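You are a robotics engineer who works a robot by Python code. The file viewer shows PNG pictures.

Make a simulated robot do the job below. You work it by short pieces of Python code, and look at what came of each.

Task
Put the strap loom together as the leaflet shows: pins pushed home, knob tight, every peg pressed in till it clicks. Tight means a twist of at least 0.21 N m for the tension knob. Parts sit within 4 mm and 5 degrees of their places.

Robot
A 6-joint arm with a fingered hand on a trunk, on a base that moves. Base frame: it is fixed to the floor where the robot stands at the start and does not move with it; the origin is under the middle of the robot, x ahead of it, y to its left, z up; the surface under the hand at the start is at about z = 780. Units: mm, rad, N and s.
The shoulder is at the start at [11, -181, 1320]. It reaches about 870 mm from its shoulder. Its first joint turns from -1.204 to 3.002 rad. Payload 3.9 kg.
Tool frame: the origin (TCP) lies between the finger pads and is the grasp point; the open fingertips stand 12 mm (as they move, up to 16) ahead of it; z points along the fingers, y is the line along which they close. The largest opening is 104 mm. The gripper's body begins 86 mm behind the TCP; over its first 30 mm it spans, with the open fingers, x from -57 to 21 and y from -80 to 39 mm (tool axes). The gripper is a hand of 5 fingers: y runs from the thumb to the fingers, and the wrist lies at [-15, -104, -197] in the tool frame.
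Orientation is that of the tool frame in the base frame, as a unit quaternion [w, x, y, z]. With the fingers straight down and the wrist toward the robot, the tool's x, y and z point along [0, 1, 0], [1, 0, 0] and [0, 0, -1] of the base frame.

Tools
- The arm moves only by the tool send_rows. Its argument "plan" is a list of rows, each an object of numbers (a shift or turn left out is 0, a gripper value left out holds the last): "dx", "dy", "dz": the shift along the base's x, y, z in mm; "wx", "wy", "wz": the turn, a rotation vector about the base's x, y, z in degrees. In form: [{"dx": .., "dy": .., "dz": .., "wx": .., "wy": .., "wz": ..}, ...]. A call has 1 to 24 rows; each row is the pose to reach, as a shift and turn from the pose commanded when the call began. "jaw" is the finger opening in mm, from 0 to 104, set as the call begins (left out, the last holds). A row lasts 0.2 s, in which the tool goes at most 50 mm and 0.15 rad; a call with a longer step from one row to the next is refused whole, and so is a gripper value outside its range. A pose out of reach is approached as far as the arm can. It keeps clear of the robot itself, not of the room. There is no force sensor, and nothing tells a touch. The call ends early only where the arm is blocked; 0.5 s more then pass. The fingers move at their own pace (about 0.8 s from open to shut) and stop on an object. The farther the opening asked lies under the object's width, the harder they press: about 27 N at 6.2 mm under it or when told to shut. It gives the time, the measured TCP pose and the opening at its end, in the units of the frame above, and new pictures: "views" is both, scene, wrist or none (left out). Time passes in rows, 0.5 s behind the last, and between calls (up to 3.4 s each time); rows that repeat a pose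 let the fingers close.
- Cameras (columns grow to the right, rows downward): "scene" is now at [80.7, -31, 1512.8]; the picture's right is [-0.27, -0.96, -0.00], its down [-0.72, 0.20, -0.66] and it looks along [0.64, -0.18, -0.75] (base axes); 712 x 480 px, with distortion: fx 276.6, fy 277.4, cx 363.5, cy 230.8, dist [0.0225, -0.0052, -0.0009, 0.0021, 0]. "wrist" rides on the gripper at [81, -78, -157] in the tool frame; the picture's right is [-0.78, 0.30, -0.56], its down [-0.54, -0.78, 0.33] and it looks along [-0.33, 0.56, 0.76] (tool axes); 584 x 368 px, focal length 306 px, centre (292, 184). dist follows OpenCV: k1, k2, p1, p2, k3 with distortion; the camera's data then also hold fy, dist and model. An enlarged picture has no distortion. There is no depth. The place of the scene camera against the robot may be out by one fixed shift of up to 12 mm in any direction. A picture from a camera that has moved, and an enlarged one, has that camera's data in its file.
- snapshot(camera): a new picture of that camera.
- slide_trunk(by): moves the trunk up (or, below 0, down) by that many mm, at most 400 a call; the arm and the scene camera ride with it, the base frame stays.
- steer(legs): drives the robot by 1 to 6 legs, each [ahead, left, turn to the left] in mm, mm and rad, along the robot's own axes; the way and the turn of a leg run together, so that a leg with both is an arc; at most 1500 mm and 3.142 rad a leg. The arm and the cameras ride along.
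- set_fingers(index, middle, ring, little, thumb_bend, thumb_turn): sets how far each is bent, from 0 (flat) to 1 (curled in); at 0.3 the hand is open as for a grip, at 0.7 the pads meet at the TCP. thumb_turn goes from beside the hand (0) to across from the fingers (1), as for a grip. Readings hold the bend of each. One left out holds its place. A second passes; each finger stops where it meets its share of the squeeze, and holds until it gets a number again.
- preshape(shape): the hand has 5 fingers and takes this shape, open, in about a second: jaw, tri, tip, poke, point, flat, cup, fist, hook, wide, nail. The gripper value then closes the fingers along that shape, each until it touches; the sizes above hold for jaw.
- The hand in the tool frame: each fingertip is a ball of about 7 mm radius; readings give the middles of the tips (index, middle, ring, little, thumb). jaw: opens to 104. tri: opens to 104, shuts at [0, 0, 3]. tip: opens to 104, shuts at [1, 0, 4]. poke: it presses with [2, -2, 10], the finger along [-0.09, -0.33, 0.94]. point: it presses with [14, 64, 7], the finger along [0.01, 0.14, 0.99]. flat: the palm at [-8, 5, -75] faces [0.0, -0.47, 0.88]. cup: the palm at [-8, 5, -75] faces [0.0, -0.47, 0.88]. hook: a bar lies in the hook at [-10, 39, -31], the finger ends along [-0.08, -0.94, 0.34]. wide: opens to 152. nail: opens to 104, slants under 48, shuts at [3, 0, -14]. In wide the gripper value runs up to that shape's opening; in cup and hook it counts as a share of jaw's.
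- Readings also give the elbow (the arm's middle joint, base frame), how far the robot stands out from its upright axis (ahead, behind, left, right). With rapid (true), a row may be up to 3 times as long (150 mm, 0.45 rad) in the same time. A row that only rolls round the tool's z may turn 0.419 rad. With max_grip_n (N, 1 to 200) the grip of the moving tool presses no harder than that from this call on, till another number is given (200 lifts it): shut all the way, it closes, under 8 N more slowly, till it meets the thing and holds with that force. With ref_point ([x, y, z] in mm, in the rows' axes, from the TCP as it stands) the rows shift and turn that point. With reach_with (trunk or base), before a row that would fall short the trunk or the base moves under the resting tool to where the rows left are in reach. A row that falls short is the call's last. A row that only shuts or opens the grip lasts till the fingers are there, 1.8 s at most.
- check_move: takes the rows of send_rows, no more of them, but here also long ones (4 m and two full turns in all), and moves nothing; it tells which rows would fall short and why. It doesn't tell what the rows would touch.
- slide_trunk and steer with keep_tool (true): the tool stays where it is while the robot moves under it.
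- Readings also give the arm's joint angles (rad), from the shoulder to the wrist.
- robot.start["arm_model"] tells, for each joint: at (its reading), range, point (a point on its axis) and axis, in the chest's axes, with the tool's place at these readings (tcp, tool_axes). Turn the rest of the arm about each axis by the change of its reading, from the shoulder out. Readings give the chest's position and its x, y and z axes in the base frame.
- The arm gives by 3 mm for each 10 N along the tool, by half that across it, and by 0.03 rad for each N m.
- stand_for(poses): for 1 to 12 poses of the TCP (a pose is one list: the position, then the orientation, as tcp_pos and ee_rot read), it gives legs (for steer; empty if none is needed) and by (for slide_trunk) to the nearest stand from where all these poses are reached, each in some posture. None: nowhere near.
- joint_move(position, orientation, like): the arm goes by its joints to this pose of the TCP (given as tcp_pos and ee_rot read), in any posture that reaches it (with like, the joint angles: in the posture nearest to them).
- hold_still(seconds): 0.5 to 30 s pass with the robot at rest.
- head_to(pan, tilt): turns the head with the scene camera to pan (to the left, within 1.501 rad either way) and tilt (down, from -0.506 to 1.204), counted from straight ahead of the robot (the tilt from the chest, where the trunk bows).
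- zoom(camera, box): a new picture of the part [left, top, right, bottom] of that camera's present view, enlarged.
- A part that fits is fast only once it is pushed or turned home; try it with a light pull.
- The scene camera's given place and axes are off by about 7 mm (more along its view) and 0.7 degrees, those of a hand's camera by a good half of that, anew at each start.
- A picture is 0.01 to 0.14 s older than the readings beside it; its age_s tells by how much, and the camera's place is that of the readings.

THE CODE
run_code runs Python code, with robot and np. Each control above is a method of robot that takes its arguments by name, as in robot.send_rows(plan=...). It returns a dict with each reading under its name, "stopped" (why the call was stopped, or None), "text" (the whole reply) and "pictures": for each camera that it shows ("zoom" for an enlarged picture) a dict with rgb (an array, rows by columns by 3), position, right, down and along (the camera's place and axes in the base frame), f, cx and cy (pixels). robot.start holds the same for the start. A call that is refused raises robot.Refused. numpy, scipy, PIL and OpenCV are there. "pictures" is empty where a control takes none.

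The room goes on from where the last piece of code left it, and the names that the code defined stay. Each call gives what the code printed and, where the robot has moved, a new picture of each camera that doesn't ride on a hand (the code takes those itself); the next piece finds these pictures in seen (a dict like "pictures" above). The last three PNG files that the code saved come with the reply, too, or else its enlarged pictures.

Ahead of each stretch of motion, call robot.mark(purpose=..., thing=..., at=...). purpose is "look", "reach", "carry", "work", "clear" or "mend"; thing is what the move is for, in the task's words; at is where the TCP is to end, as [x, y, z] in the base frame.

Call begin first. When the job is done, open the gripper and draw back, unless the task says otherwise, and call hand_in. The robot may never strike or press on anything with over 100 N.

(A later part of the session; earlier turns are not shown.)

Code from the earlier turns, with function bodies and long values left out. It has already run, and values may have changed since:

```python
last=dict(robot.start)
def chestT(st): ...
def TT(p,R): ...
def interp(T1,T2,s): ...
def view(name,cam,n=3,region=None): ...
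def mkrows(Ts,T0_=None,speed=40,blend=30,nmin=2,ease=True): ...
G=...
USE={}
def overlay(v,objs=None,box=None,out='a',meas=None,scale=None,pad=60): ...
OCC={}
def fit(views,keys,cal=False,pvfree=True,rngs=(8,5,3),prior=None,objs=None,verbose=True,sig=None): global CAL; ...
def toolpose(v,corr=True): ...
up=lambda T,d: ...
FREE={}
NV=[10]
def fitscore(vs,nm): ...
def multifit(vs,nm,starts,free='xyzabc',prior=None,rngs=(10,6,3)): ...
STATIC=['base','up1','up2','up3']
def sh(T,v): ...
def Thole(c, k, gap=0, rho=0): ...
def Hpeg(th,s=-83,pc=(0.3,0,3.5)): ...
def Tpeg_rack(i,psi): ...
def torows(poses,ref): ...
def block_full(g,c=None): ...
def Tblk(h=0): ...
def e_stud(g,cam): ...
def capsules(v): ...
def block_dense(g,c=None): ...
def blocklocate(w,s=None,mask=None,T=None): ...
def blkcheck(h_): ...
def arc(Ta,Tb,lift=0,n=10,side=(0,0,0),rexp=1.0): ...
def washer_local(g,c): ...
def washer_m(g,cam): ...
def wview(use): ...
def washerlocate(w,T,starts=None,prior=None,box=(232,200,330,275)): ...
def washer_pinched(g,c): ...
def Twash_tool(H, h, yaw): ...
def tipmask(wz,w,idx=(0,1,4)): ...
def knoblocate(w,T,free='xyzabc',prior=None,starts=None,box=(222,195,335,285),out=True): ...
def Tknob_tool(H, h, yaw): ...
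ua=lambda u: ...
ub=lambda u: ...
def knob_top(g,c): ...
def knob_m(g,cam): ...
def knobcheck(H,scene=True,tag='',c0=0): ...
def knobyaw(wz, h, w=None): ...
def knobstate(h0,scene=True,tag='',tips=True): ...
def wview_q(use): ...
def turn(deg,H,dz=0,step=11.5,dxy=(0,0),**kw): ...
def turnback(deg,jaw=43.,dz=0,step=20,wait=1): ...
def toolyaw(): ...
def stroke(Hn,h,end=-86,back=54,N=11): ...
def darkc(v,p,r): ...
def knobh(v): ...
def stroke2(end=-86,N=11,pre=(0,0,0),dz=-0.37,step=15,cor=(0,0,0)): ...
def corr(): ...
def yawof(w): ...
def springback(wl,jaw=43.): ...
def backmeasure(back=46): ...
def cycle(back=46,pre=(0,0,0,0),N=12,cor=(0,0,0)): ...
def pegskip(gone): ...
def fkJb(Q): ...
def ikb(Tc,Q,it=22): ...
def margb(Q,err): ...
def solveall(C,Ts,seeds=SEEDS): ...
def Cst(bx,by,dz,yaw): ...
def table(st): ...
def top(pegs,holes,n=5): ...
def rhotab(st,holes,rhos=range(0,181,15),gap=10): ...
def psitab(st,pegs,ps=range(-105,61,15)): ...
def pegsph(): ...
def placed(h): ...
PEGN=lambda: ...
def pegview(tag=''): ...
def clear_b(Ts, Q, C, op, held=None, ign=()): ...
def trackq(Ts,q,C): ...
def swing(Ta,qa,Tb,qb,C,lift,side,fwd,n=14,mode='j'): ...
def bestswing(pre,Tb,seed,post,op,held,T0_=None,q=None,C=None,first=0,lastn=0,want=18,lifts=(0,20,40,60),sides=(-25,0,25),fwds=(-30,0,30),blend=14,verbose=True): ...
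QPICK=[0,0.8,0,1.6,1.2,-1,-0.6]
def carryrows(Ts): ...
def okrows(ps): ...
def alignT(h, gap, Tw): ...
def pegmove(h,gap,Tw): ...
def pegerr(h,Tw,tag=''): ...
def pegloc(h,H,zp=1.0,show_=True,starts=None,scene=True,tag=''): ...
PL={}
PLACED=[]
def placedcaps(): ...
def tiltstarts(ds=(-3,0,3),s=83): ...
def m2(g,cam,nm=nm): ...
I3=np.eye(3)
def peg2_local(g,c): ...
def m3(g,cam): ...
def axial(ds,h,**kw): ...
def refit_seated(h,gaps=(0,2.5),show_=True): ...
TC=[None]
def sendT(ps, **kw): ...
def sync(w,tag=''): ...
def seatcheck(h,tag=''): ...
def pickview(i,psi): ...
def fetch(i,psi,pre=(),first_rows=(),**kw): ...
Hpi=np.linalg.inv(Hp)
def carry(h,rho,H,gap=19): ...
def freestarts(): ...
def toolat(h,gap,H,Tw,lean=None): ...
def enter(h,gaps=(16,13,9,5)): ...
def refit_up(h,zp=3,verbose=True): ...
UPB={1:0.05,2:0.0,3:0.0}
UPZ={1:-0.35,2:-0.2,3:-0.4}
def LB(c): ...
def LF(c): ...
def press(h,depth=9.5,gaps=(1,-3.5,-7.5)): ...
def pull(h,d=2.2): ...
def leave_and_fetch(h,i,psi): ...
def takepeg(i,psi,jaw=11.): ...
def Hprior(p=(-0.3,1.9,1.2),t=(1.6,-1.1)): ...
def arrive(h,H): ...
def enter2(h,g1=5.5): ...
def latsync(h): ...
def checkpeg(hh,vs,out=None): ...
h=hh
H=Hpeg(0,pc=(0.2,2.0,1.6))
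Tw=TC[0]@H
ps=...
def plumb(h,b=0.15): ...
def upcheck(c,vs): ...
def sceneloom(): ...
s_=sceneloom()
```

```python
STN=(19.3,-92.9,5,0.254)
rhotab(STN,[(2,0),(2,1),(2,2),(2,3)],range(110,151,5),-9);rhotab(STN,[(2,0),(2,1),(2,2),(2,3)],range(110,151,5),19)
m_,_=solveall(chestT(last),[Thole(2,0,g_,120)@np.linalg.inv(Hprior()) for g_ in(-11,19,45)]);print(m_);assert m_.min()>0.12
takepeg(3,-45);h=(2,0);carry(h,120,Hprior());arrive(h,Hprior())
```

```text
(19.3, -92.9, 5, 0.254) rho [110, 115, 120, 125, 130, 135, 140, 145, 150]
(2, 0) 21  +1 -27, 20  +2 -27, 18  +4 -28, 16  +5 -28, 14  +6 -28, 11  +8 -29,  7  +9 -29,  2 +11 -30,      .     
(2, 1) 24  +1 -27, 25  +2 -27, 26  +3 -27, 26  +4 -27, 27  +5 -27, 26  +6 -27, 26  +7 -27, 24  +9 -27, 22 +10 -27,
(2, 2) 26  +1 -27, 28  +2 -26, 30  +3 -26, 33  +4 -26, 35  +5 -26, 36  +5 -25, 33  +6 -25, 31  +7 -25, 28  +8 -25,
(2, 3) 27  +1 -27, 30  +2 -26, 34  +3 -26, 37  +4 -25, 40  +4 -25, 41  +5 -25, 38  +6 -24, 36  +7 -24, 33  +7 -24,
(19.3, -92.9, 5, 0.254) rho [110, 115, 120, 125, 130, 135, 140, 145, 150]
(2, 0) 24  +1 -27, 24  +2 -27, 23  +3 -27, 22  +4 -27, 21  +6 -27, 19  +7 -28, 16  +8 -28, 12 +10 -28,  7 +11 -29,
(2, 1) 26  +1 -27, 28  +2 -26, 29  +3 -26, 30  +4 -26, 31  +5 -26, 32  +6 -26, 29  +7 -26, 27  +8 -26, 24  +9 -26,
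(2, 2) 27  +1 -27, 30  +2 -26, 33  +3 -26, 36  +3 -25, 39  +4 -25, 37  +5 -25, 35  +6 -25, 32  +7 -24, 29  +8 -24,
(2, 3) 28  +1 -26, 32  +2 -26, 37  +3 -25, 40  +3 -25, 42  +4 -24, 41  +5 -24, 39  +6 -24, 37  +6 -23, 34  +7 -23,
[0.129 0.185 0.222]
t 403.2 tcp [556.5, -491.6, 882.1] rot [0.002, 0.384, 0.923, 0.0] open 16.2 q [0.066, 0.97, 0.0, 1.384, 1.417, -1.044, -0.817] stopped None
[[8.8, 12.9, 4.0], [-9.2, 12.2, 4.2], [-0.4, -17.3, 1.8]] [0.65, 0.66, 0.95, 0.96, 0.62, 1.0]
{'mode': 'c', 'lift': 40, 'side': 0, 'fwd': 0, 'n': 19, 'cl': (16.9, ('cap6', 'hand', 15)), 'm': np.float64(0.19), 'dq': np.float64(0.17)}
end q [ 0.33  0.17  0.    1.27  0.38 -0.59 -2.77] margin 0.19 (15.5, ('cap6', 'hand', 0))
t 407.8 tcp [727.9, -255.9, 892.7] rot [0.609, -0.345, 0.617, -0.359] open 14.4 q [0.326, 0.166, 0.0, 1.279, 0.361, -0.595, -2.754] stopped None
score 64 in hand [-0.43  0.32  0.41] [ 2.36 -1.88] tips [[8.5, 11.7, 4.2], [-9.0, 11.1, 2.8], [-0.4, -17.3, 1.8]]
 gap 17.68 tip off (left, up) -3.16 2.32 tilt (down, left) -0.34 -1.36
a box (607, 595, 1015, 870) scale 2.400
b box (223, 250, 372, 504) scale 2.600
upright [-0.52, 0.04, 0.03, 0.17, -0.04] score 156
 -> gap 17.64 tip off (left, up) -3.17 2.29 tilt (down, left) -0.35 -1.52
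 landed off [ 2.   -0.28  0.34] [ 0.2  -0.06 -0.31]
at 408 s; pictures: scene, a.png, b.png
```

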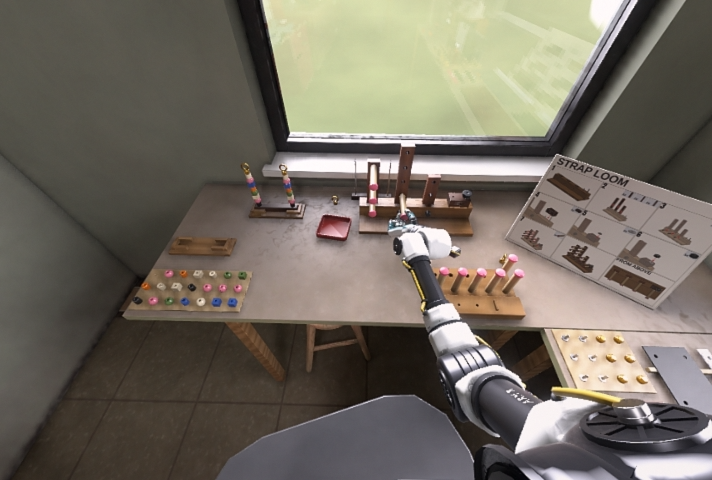

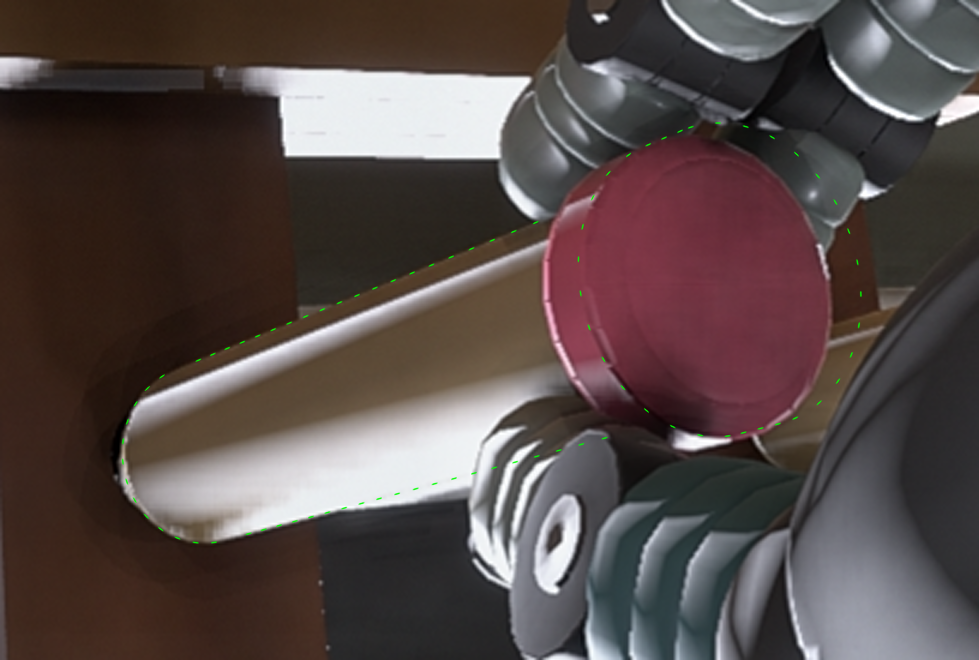

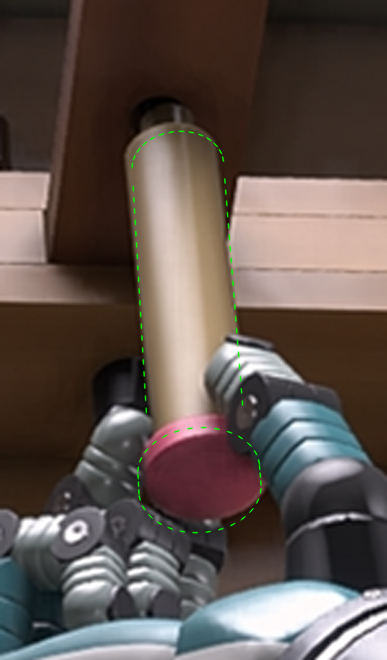

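```python
def refind(h,n=40,zp=2.5,show_=True):
    w=PL['w'];s_=PL['s'];nm='f'+w;vs=[v for v in(w,s_) if v];ks=FREE[nm][2];old={v:list(USE[v]) for v in vs};rs=np.random.RandomState(1)
    for v in vs: USE[v]=[nm]
    x=np.array([G[k] for k in ks]);best=(fitscore(vs,nm),x)
    for rnd in range(2):
        sts=[]
        for j in range(n//2):
            c=rs.randn(3)*[1.6,1.8,2.2];t=c[:2]+rs.randn(2)*2.0;d=t-c[:2]
            sts.append(best[1]+[t[0],t[1],c[2],-np.degrees(d[1]/83),np.degrees(d[0]/83),0])
        b=multifit(vs,nm,sts,'xyzab',prior={'z':zp},rngs=(7,4,3))
        if b[0]>best[0]: best=(b[0],np.array(b[1]))
        if best[0]>85: break
    G.update(zip(ks,map(float,best[1])))
    for v in vs: USE[v]=old[v]
    refit_up(h,zp);print('score %.0f'%best[0],'in hand',(PL['H']@[0,0,-83,1])[:3].round(2),np.degrees(PL['H'][:2,2]).round(2));PL['score']=best[0]
    if show_:
        overlay(w,[nm],out='a',pad=50,scale=2.4)
        if s_: overlay(s_,[nm],out='b',pad=50,scale=2.6)
refind(h)
def arrive(h,H):
    pegloc(h,H,starts=tiltstarts(),zp=2.5,show_=False);refind(h);sync(PL['w'])
```

```text
upright [-0.5, 0.05, 0.04, 0.23, -0.05] score 154
 -> gap 14.88 tip off (left, up) -1.79 1.86 tilt (down, left) 0.14 -0.29
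score 91 in hand [ 0.09 -0.44  3.16] [ 1.51 -0.81]
a box (606, 601, 1003, 870) scale 2.400
b box (221, 247, 374, 500) scale 2.600
at 408 s; pictures: a.png, b.png
```

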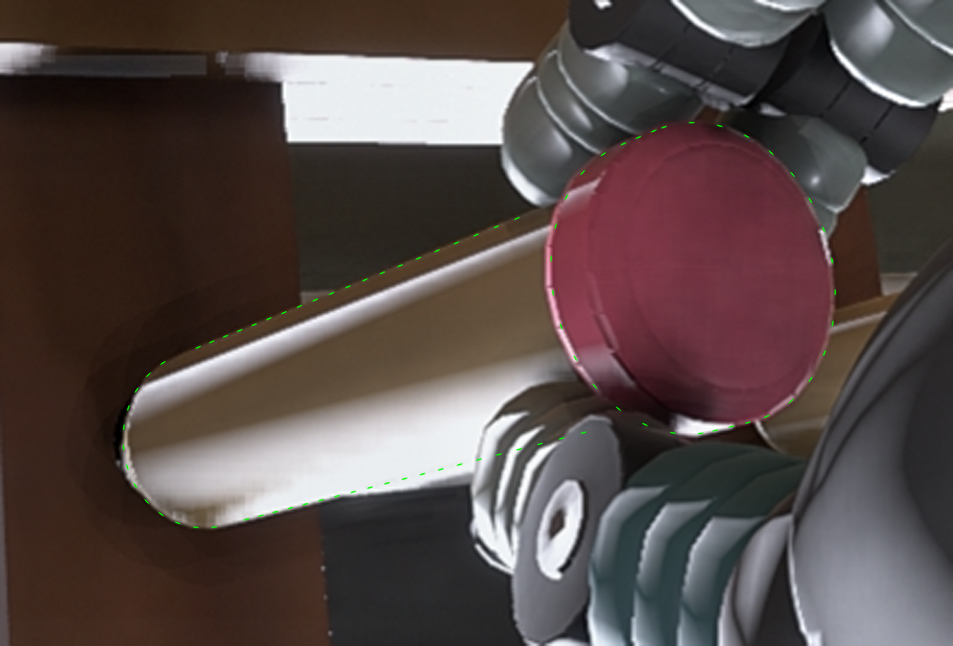

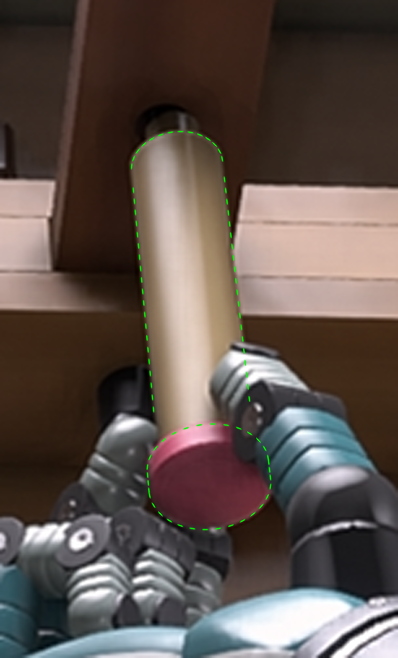

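```python
def enter2(h,g1=5.5):
    H,Tw=PL['H'],PL['T'];c=h[0];L=LB(c) if c else None;big=np.abs(PL['e'][1]).max()>1.5;g0=PL['e'][0]
    ps=[toolat(h,g_,H,Tw) for g_ in ((min(g0-0.4,17),13.6,10.5) if big else (min(g0-1,15),10.5))]
    if c and (ps[-1][:3,3]-toolat(h,9,H,Tw,L)[:3,3])[0]<-3: ps.append(interp(ps[-1],toolat(h,g1,H,Tw,L),0.5))
    ps.append(toolat(h,g1,H,Tw,L));assert okrows(ps);sendT(ps)
    if c: G[f'up{c}_b'],G[f'up{c}_z']=L
    pegloc(h,PL['H'],starts=tiltstarts((-2,0,2)),zp=1.5,show_=False);refind(h,n=20,zp=1.5);Tt=toolpose(PL['w']);print('hand behind its aim',(Tt[:3,3]-TC[0][:3,3]).round(2))
    return PL['e'][0]<8.6 and np.abs(PL['e'][1]).max()<0.8 and PL['score']>60
ok=enter2(h);print(ok)
if ok: latsync(h);press(h,9.3,gaps=(2,-3,-7.5))
```

```text
t 409.3 tcp [734.8, -255.1, 892.0] rot [0.607, -0.351, 0.62, -0.353] open 11.1 q [0.367, 0.171, 0.0, 1.232, 0.394, -0.607, -2.782] stopped None
score 97 in hand [-0.28 -0.36  3.08] [ 1.68 -1.03] tips [[9.4, 11.2, 4.3], [-8.9, 10.9, 3.2], [-1.9, -17.2, 3.7]]
 gap 8.38 tip off (left, up) -0.06 0.06 tilt (down, left) -0.16 0.01
upright [-0.34, 0.29, 0.02, 0.04, 0.9] score 144
 -> gap 8.40 tip off (left, up) -0.21 -0.03 tilt (down, left) -0.10 0.20
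score 97 in hand [-0.29 -0.35  3.13] [ 1.69 -1.03]
a box (607, 602, 1005, 871) scale 2.400
b box (216, 245, 370, 495) scale 2.600
hand behind its aim [-3.01 -0.21 -0.22]
True
t 410.7 tcp [748.4, -256.1, 892.4] rot [0.607, -0.35, 0.621, -0.352] open 11.7 q [0.417, 0.176, 0.0, 1.161, 0.422, -0.593, -2.813] stopped None
score 58 in hand [-1.31 -0.01 -0.91] [ 2.16 -0.25] tips [[9.4, 11.2, 4.3], [-8.7, 11.4, 3.8], [0.5, -15.5, 2.5]]
 gap -1.17 tip off (left, up) 0.03 -0.27 tilt (down, left) 0.79 0.25
upright [-0.44, 0.28, -0.09, -0.06, 0.93] score 140
 -> gap 4.83 tip off (left, up) -0.27 -0.05 tilt (down, left) 0.76 -0.12
score 87 in hand [-1.93  0.31 -6.91]
a box (625, 591, 1044, 862) scale 2.400
b box (214, 0, 387, 468) scale 2.000
hand behind its aim [-4.06 -1.09  0.87]
at 411 s; pictures: scene, a.png, b.png
```

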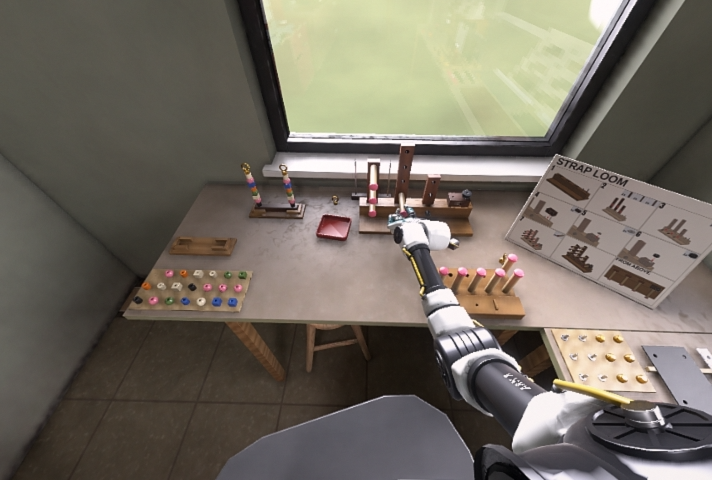

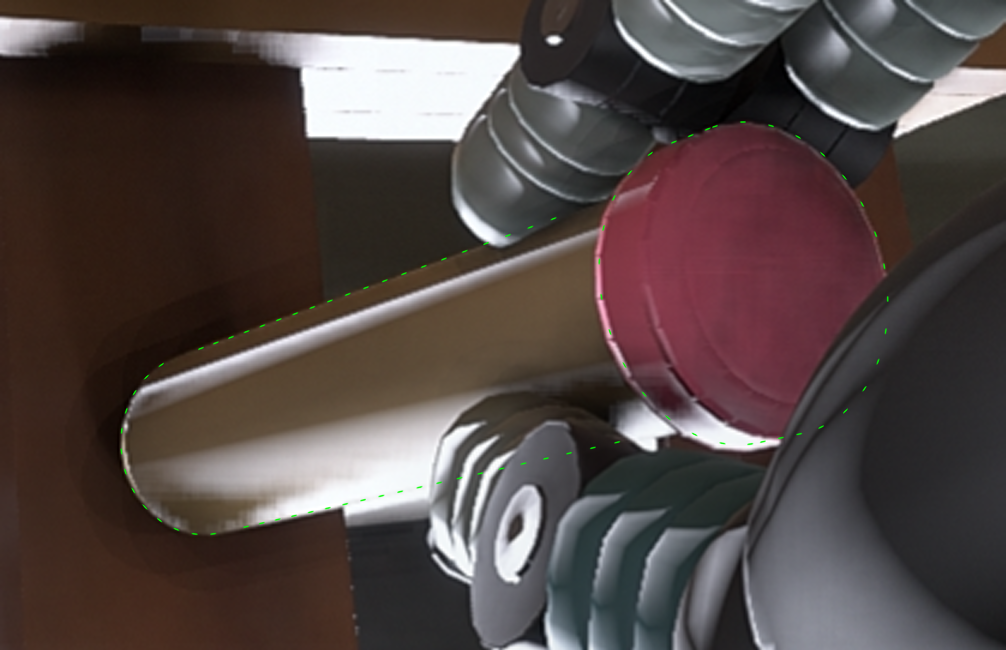

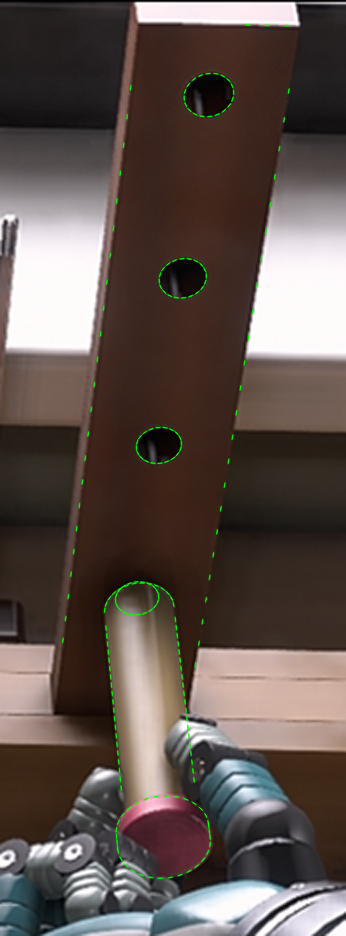

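```python
def press(h,depth=9.3,gaps=(2,-3,-7.5),jaw=5.,lead=()):
    H=PL['H'];Tw=PL['T'];L=LB(h[0]) if h[0] else None
    ps=list(lead)+[toolat(h,g_,H,Tw,L) for g_ in (*gaps,-depth)];assert okrows(ps)
    robot.mark(purpose='work',thing='peg',at=[float(v) for v in toolat(h,0,H,Tw,L)[:3,3].round()]);sendT(ps,**({} if jaw is None else dict(jaw=jaw)))
    if h[0]: G[f'up{h[0]}_b'],G[f'up{h[0]}_z']=L
    pegloc(h,H@TT([0,0,-1.5],I3),zp=3,show_=False);refit_seated(h,gaps=(0,2.5,5));Tt=toolpose(PL['w']);print('hand behind its aim',(Tt[:3,3]-TC[0][:3,3]).round(2))
    return PL['e'][0]<0.6
print(trackq([toolat(h,g_,PL['H'],PL['T'],LB(2)) for g_ in(0,-5,-9)],np.array(last['joint angles']),chestT(last)))
latsync(h);print(press(h,8.5,gaps=(0.5,-3,-6.5)))
```

```text
(array([[ 0.444,  0.19 ,  0.   ,  1.107,  0.477, -0.561, -2.864],
       [ 0.464,  0.191,  0.   ,  1.077,  0.489, -0.554, -2.879],
       [ 0.481,  0.192,  0.   ,  1.051,  0.499, -0.548, -2.892]]), np.float64(0.09390001789281717), np.float64(0.08807279611853468))
t 411.8 tcp [756.8, -256.1, 890.9] rot [0.608, -0.349, 0.62, -0.353] open 11.1 q [0.449, 0.175, 0.0, 1.105, 0.443, -0.571, -2.841] stopped None
score 87 in hand [-3.09  1.17 -8.55] [ 2.61 -2.31] tips [[8.2, 11.0, 4.3], [-11.3, 11.0, 2.9], [-0.8, -14.4, 2.2]]
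 gap -0.51 tip off (left, up) -0.17 0.09 tilt (down, left) -0.93 -1.08
upright [-0.45, 0.47, -0.2, -0.06, 1.01] score 135
 -> gap -0.31 tip off (left, up) -0.31 0.09 tilt (down, left) -0.98 -1.09
score 87 in hand [-3.13  1.21 -8.48]
a box (628, 586, 1055, 869) scale 2.400
b box (215, 0, 386, 464) scale 2.000
hand behind its aim [-6.28  0.6  -1.27]
True
at 412 s; pictures: scene, a.png, b.png
```

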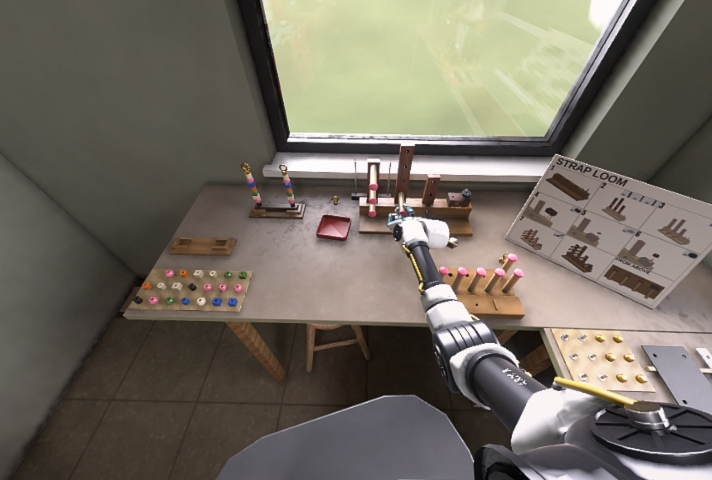

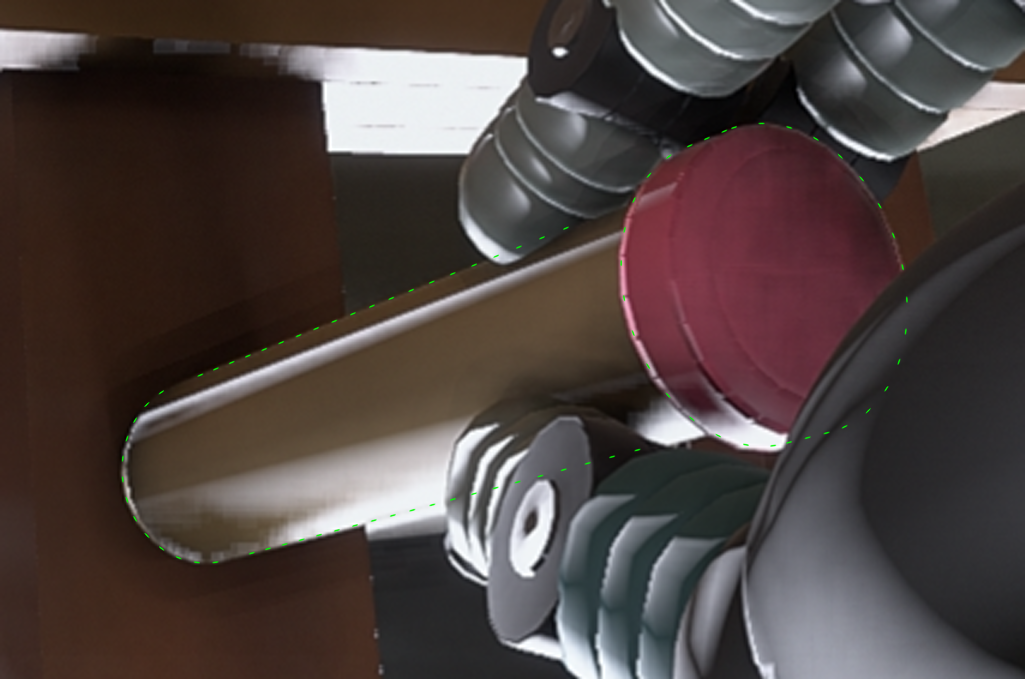

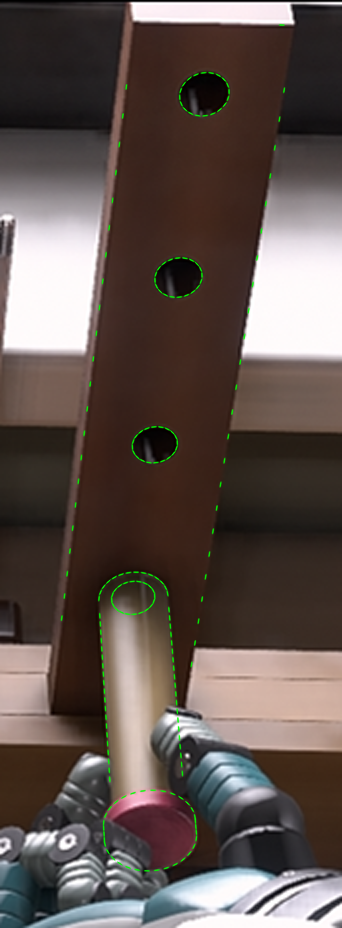

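```python
pull(h,2.4)
```

```text
t 412.8 tcp [752.3, -257.0, 892.9] rot [0.615, -0.352, 0.612, -0.351] open 9.3 q [0.414, 0.182, 0.0, 1.155, 0.464, -0.571, -2.861] stopped None
score 61 in hand [-1.47  0.3  -7.44] [ 1.95 -2.31] tips [[9.1, 11.1, 4.8], [-9.3, 12.2, 3.6], [0.2, -15.3, 2.4]]
 gap 0.58 tip off (left, up) 0.16 1.99 tilt (down, left) -0.29 0.32
upright [-0.4, 0.27, -0.4, -0.09, -0.97] score 148
 -> gap -0.46 tip off (left, up) -0.16 -0.04 tilt (down, left) 0.74 0.02
score 88 in hand [-1.27  0.61 -6.61]
a box (619, 587, 1041, 866) scale 2.400
b box (214, 0, 396, 464) scale 2.000
hand behind its aim [1.61 1.33 1.59]
at 413 s; pictures: scene, a.png, b.png
```

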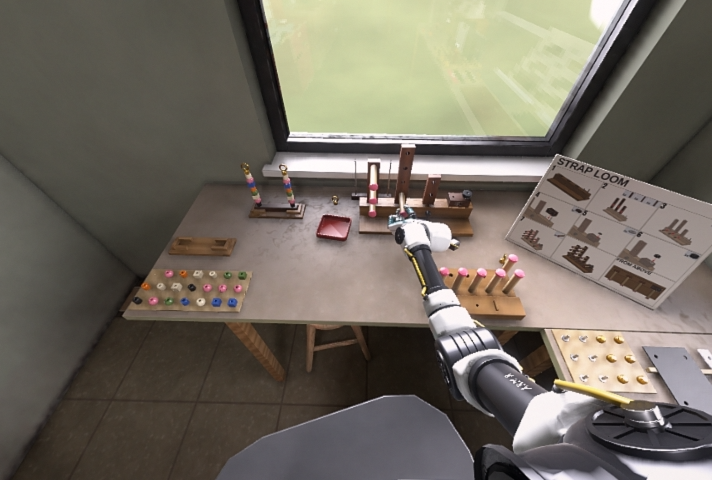

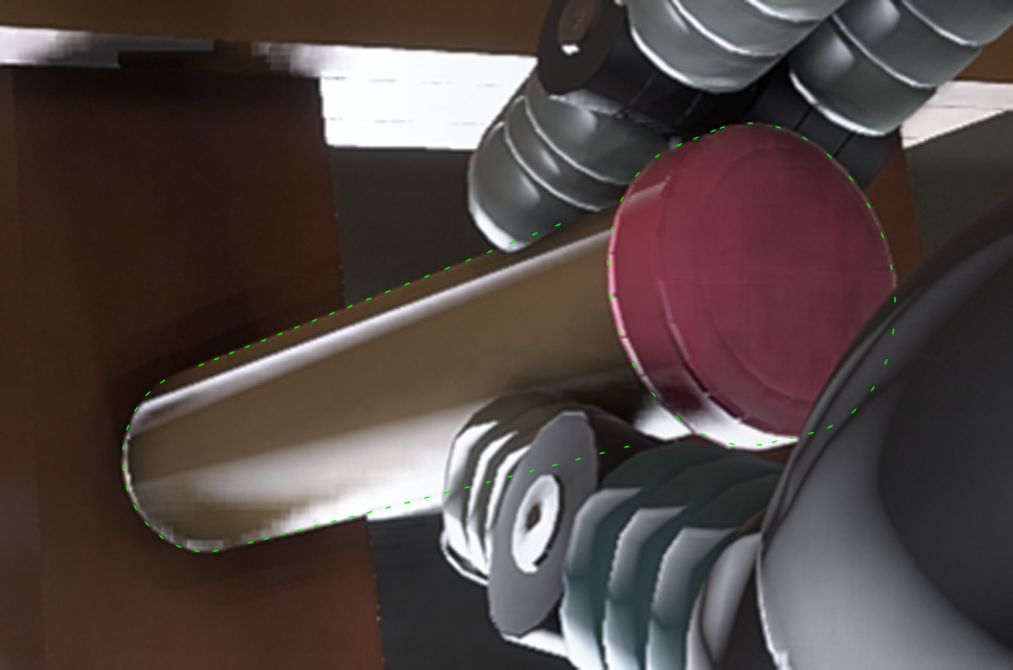

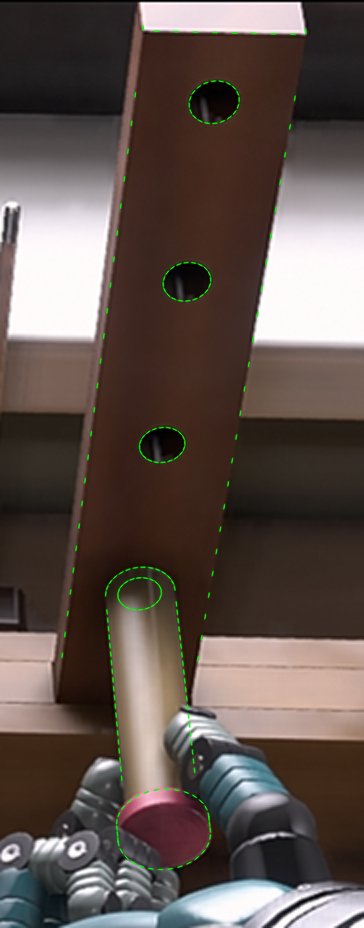

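```python
def leave_and_fetch(h,i,psi):
    z=PL['T'][:3,2];latsync(h);Tc=TC[0].copy();ex_=max(0,1-(PL['H']@[0,0,-83,1])[2])
    if h not in PLACED: PLACED.append(h)
    placed(h)
    fr=[sh(Tc,-z*0.5),sh(Tc,-z*13),sh(Tc,-z*(34+ex_))]
    robot.mark(purpose='clear',thing='peg',at=[float(v) for v in fr[-1][:3,3].round()])
    Tg=Tpeg_rack(i,psi)@Hpi;T_=fr[-1]
    b=bestswing([sh(Tc,-z*(44+ex_))],up(Tg,48),QPICK,[up(Tg,25),Tg],40,None,T0_=T_,first=0,lastn=3,want=15,blend=16)
    ps=mkrows(b[1],T_,speed=47,blend=16)
    Q=trackq(ps,np.array(last['joint angles']),chestT(last))[0];c2=clear_b(ps[-3:],Q[-3:],chestT(last),40,ign=pegskip([i]));print('last rows',[(p[:3,3]-Tg[:3,3]).round(0).tolist() for p in ps[-4:]],c2)
    assert b[2]['cl'][0]>7 and c2[0]>3.5 and okrows(fr+ps)
    sendT(fr,jaw=40.)
    robot.mark(purpose='reach',thing='peg',at=[float(v) for v in Tg[:3,3].round()])
    sendT(ps);w,Hn=pickview(i,psi);overlay(w,out='a',scale=0.6);return Hn
Hp=Hpeg(0,pc=(0.4,1.6,3.5));Hpi=np.linalg.inv(Hp)
psitab(STN,[4,5,6,7,8,9],range(-75,1,10))
Hn=leave_and_fetch(h,4,-45)
```

```text
(19.3, -92.9, 5, 0.254) psi [-75, -65, -55, -45, -35, -25, -15, -5]
4 25 +12  -2, 26 +14  -5, 25 +15  -8, 23 +15 -11, 19 +15 -13, 12 +14 -15,      .           .     
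5 38  +5  +2, 37  +6  +0, 37  +8  -2, 37 +10  -4, 37 +11  -6, 37 +12  -8, 37 +13 -10, 37 +13 -12,
6 35  +6  +3, 34  +8  +1, 33 +10  -2, 32 +12  -5, 32 +13  -7, 32 +14  -9, 33 +14 -11, 32 +14 -13,
7 27  +7  +3, 26 +10  +0, 26 +12  -3, 27 +14  -6, 28 +15  -9, 28 +16 -11, 28 +15 -13, 28 +15 -14,
8 18  +9  +3, 18 +12  -1, 22 +15  -5, 23 +16  -8, 24 +17 -10, 25 +17 -12, 24 +16 -14, 23 +15 -16,
9 11 +12  +2, 17 +16  -4, 19 +18  -7, 21 +18 -10, 22 +18 -12, 21 +17 -14, 19 +16 -16, 15 +15 -18,
{'mode': 'c', 'lift': 60, 'side': 25, 'fwd': 30, 'n': 20, 'cl': (9.4, ('cap6', 'hand', 0)), 'm': np.float64(0.22), 'dq': np.float64(0.17)}
last rows [[18.0, 27.0, 61.0], [2.0, 3.0, 49.0], [0.0, 0.0, 16.0], [0.0, 0.0, 0.0]] (11.2, ('cap9', 'hand', 2))
t 414.8 tcp [708.6, -253.5, 889.1] rot [0.615, -0.352, 0.613, -0.35] open 41.8 q [0.265, 0.171, 0.0, 1.354, 0.389, -0.611, -2.773] stopped None
t 419.2 tcp [550.5, -540.9, 879.3] rot [0.002, 0.38, 0.925, 0.002] open 41.6 q [0.113, 1.011, 0.0, 1.208, 1.539, -1.082, -1.004] stopped None
peg in hand [-1.99  1.49  0.99] wanted [0.1  1.52 2.94] [ 1.22  0.7  -0.81  0.03 -0.14  0.09]
 landed off [-1.46  1.49 -1.96] [ 0.03 -0.28  0.31]
a box (274, 0, 1529, 939) scale 0.600
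at 419 s; pictures: scene, a.png
```

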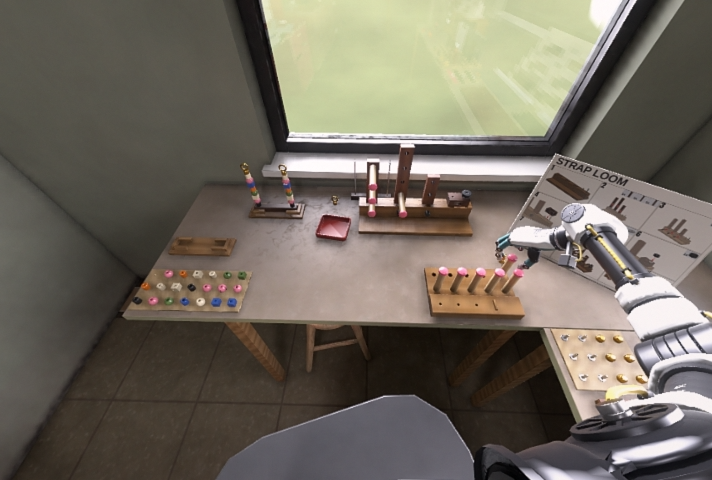

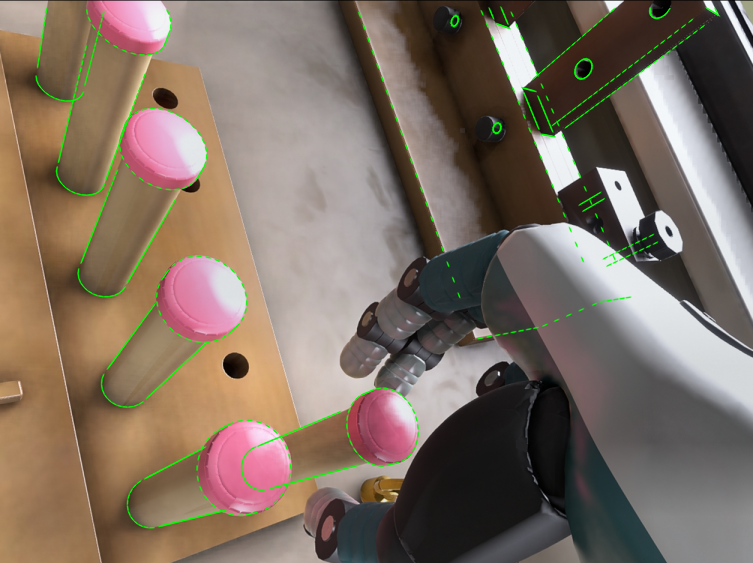

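```python
HPR=Hprior((-0.2,1.4,2.2),(1.5,-1.2))
takepeg(4,-45);h=(2,1);carry(h,140,HPR,gap=20);arrive(h,HPR)
```

```text
t 420.0 tcp [552.6, -543.9, 881.0] rot [-0.004, 0.38, 0.925, 0.0] open 15.3 q [0.148, 1.002, 0.0, 1.176, 1.525, -1.114, -1.016] stopped None
[[9.0, 13.7, 3.7], [-9.2, 12.4, 3.6], [0.6, -17.1, 2.6]] [0.64, 0.65, 0.95, 0.96, 0.63, 1.0]
{'mode': 'c', 'lift': 20, 'side': 0, 'fwd': 0, 'n': 17, 'cl': (16.6, ('rack', 'held', 0)), 'm': np.float64(0.24), 'dq': np.float64(0.21)}
end q [ 0.27  0.28  0.    1.46  0.74 -0.6  -2.67] margin 0.23 (15.6, ('pc(2, 0)', 'hand', 1))
t 424.4 tcp [723.5, -257.8, 946.3] rot [0.671, -0.229, 0.659, -0.252] open 16.0 q [0.269, 0.281, 0.0, 1.47, 0.735, -0.602, -2.663] stopped None
score 97 in hand [-0.04  1.72  1.77] [ 2.11 -1.49] tips [[7.9, 14.2, 2.7], [-8.6, 12.3, 3.2], [0.4, -14.2, 2.0]]
 gap 18.06 tip off (left, up) -3.51 -0.08 tilt (down, left) 0.10 -0.66
upright [-0.42, 0.18, -0.46, -0.23, -0.98] score 161
 -> gap 18.05 tip off (left, up) -3.49 -0.09 tilt (down, left) 0.11 -0.51
score 98 in hand [-0.02  1.71  1.73] [ 2.11 -1.48]
a box (608, 590, 1011, 864) scale 2.400
b box (233, 179, 388, 438) scale 2.600
 landed off [ 2.31 -2.69  0.44] [ 0.26 -0.19 -0.04]
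at 424 s; pictures: scene, a.png, b.png
```

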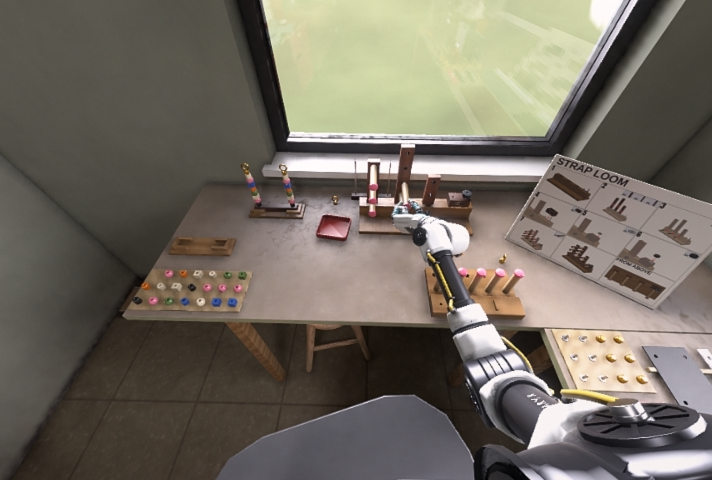

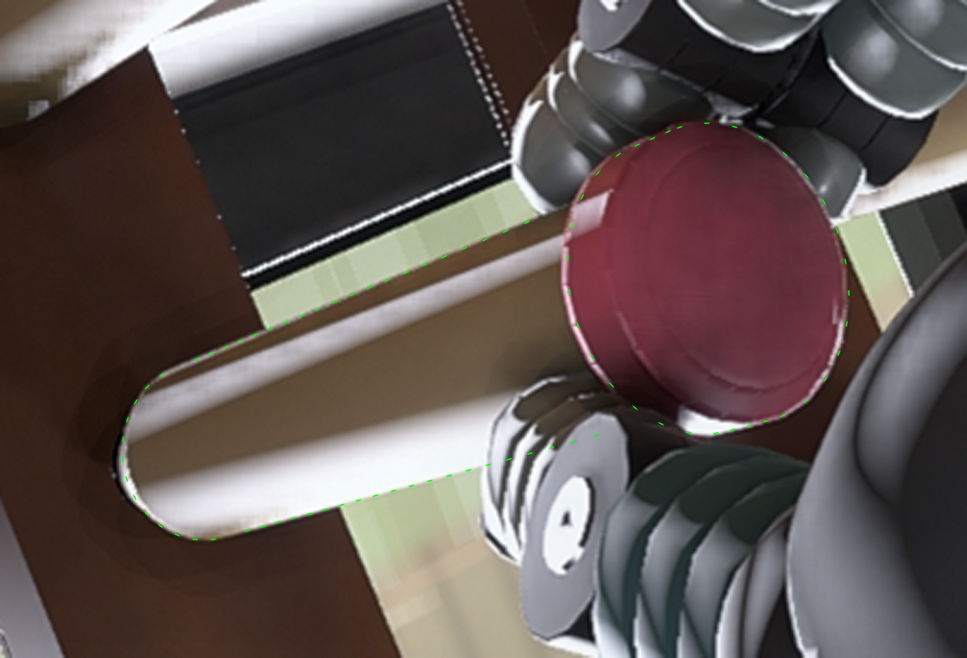

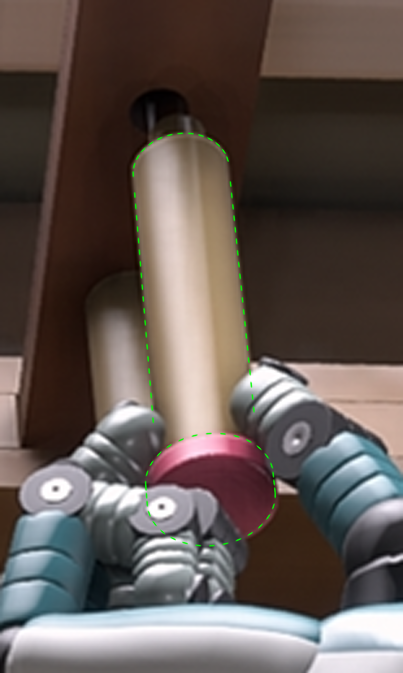

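```python
def seatpeg(h):
    ok=enter2(h);print('entered',ok)
    if not ok: return False
    latsync(h);ok=press(h,9.0,jaw=7.);print('flush',ok)
    if not ok: return False
    pull(h,2.4);ok=PL['e'][0]<0.6;print('holds',ok);return ok
ok=seatpeg(h)
```

```text
t 425.9 tcp [739.5, -255.1, 950.1] rot [0.661, -0.234, 0.67, -0.245] open 15.3 q [0.335, 0.281, 0.0, 1.412, 0.74, -0.649, -2.66] stopped None
score 97 in hand [-0.31  1.94  1.51] [ 2.29 -1.51] tips [[7.8, 12.4, 3.0], [-8.6, 12.3, 3.2], [-0.4, -13.1, 1.8]]
 gap 8.36 tip off (left, up) -0.21 -0.04 tilt (down, left) 0.15 -0.34
upright [-0.41, 0.3, -0.22, -0.19, 0.87] score 139
 -> gap 8.41 tip off (left, up) -0.28 -0.04 tilt (down, left) 0.23 -0.39
score 97 in hand [-0.31  1.96  1.53] [ 2.29 -1.53]
a box (609, 590, 1013, 863) scale 2.400
b box (226, 167, 380, 419) scale 2.600
hand behind its aim [-2.72  0.21  0.17]
entered True
t 426.9 tcp [747.4, -255.5, 948.7] rot [0.661, -0.242, 0.668, -0.242] open 14.4 q [0.379, 0.284, 0.0, 1.349, 0.778, -0.656, -2.71] stopped None
score 92 in hand [-0.06  2.13  0.67] [ 2.07 -2.42] tips [[9.2, 12.4, 3.0], [-8.6, 12.3, 3.2], [-0.6, -12.0, 1.8]]
 gap -0.45 tip off (left, up) -0.32 0.07 tilt (down, left) -0.39 -0.29
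upright [-0.36, 0.27, -0.13, -0.08, 1.03] score 132
 -> gap -0.37 tip off (left, up) -0.33 -0.02 tilt (down, left) -0.44 -0.40
score 92 in hand [-0.07  2.14  0.69]
a box (609, 586, 1015, 867) scale 2.400
b box (215, 5, 387, 388) scale 2.000
hand behind its aim [-7.49  0.62 -0.16]
flush True
t 428.0 tcp [743.0, -256.0, 947.3] rot [0.668, -0.245, 0.659, -0.244] open 13.3 q [0.337, 0.29, 0.0, 1.398, 0.785, -0.639, -2.724] stopped None
score 99 in hand [-0.14  2.29  2.34] [ 2.76 -2.54] tips [[9.4, 13.4, 3.5], [-8.6, 12.3, 3.2], [0.4, -13.1, 2.0]]
 gap -0.33 tip off (left, up) -0.27 -0.18 tilt (down, left) 0.66 -0.39
upright [-0.46, 0.31, -0.6, -0.14, -1.12] score 137
 -> gap -0.49 tip off (left, up) -0.27 -0.10 tilt (down, left) 0.87 -0.33
score 100 in hand [-0.12  2.25  2.29]
a box (604, 589, 1010, 866) scale 2.400
b box (216, 0, 395, 392) scale 2.000
hand behind its aim [1.72 0.12 0.97]
holds True
at 428 s; pictures: scene, a.png, b.png
```

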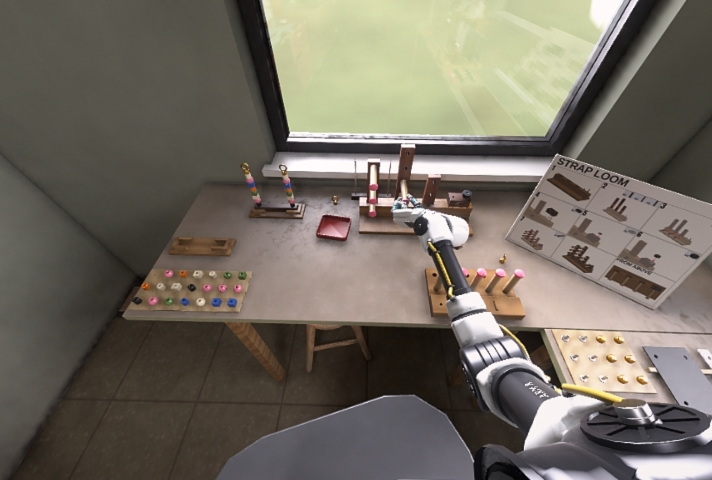

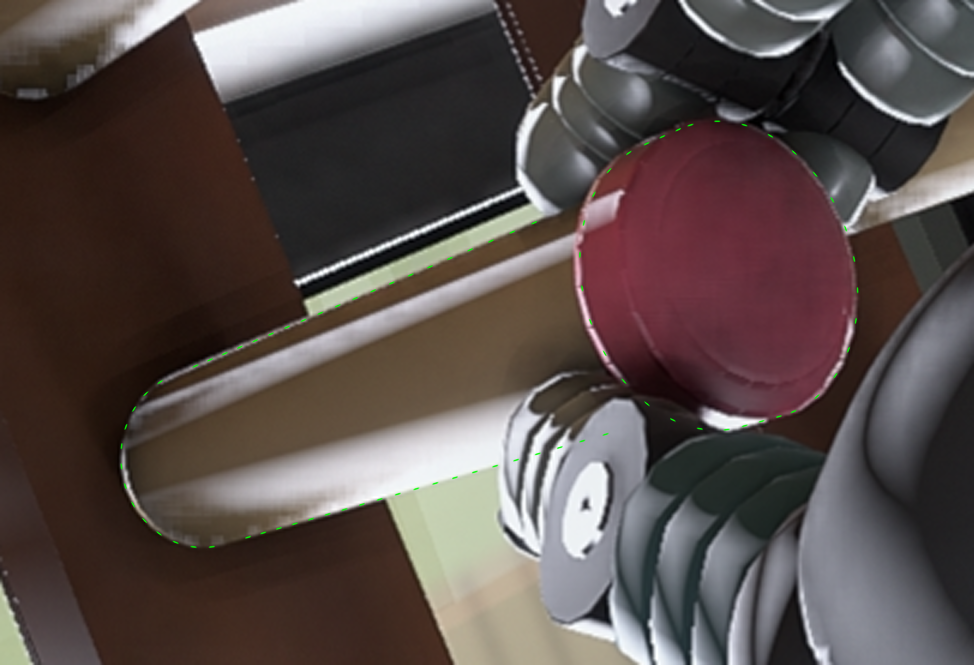

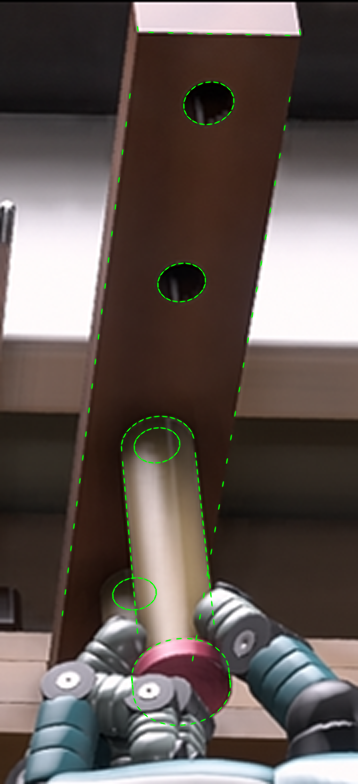

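```python
Hn=leave_and_fetch(h,5,-52)
assert np.abs((Hn@[0,0,-83,1])[:3]-(Hp@[0,0,-83,1])[:3]).max()<4
takepeg(5,-52);h=(2,2);carry(h,141,HPR,gap=20);arrive(h,HPR)
```

```text
{'mode': 'j', 'lift': 0, 'side': 0, 'fwd': 0, 'n': 19, 'cl': (16.1, ('cap6', 'hand', 1)), 'm': np.float64(0.3), 'dq': np.float64(0.16)}
last rows [[14.0, -0.0, 44.0], [2.0, -0.0, 47.0], [0.0, 0.0, 16.0], [0.0, 0.0, 0.0]] (12.3, ('cap6', 'hand', 2))
t 430.1 tcp [705.6, -253.1, 945.9] rot [0.667, -0.244, 0.66, -0.244] open 41.2 q [0.22, 0.288, 0.0, 1.546, 0.723, -0.644, -2.641] stopped None
t 434.2 tcp [508.7, -341.5, 881.8] rot [-0.001, 0.441, 0.898, 0.0] open 41.2 q [-0.124, 0.721, 0.0, 1.902, 0.85, -1.061, -0.215] stopped None
peg in hand [-1.88  4.52  2.57] wanted [0.1  1.52 2.94] [ 1.13 -0.4  -0.07  0.08  0.03  0.06]
 landed off [-3.59 -0.28 -0.37] [ 0.04  0.04 -0.22]
a box (620, 0, 1753, 1105) scale 0.600
t 435.9 tcp [512.8, -339.2, 880.3] rot [0.0, 0.441, 0.898, 0.0] open 13.4 q [-0.105, 0.707, 0.0, 1.89, 0.845, -1.073, -0.227] stopped None
[[8.8, 14.3, 3.8], [-9.2, 14.4, 4.2], [0.9, -12.2, 1.6]] [0.64, 0.65, 1.0, 1.0, 0.65, 1.0]
{'mode': 'c', 'lift': 20, 'side': 0, 'fwd': 0, 'n': 18, 'cl': (20.2, ('rack', 'held', 0)), 'm': np.float64(0.34), 'dq': np.float64(0.19)}
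end q [ 0.27  0.31  0.    1.6   0.67 -0.71 -2.52] margin 0.34 (15.8, ('pc(2, 1)', 'hand', 1))
t 441.3 tcp [721.9, -254.6, 998.6] rot [0.672, -0.224, 0.661, -0.247] open 14.3 q [0.276, 0.295, 0.0, 1.609, 0.634, -0.712, -2.503] stopped None
score 94 in hand [-0.29  2.64  1.54] [ 1.03 -1.45] tips [[7.7, 14.1, 4.0], [-9.5, 12.7, 3.4], [0.9, -12.2, 1.6]]
 gap 18.64 tip off (left, up) 2.07 -1.25 tilt (down, left) -0.42 -0.16
upright [-0.43, 0.32, -0.56, -0.2, -1.02] score 147
 -> gap 18.80 tip off (left, up) 2.03 -1.34 tilt (down, left) -0.51 -0.11
score 96 in hand [-0.31  2.66  1.59] [ 1.02 -1.46]
a box (616, 586, 1013, 863) scale 2.400
b box (234, 94, 393, 358) scale 2.600
 landed off [ 2.26  1.18 -1.22] [ 0.05  0.12 -0.26]
at 441 s; pictures: scene, a.png, b.png
```

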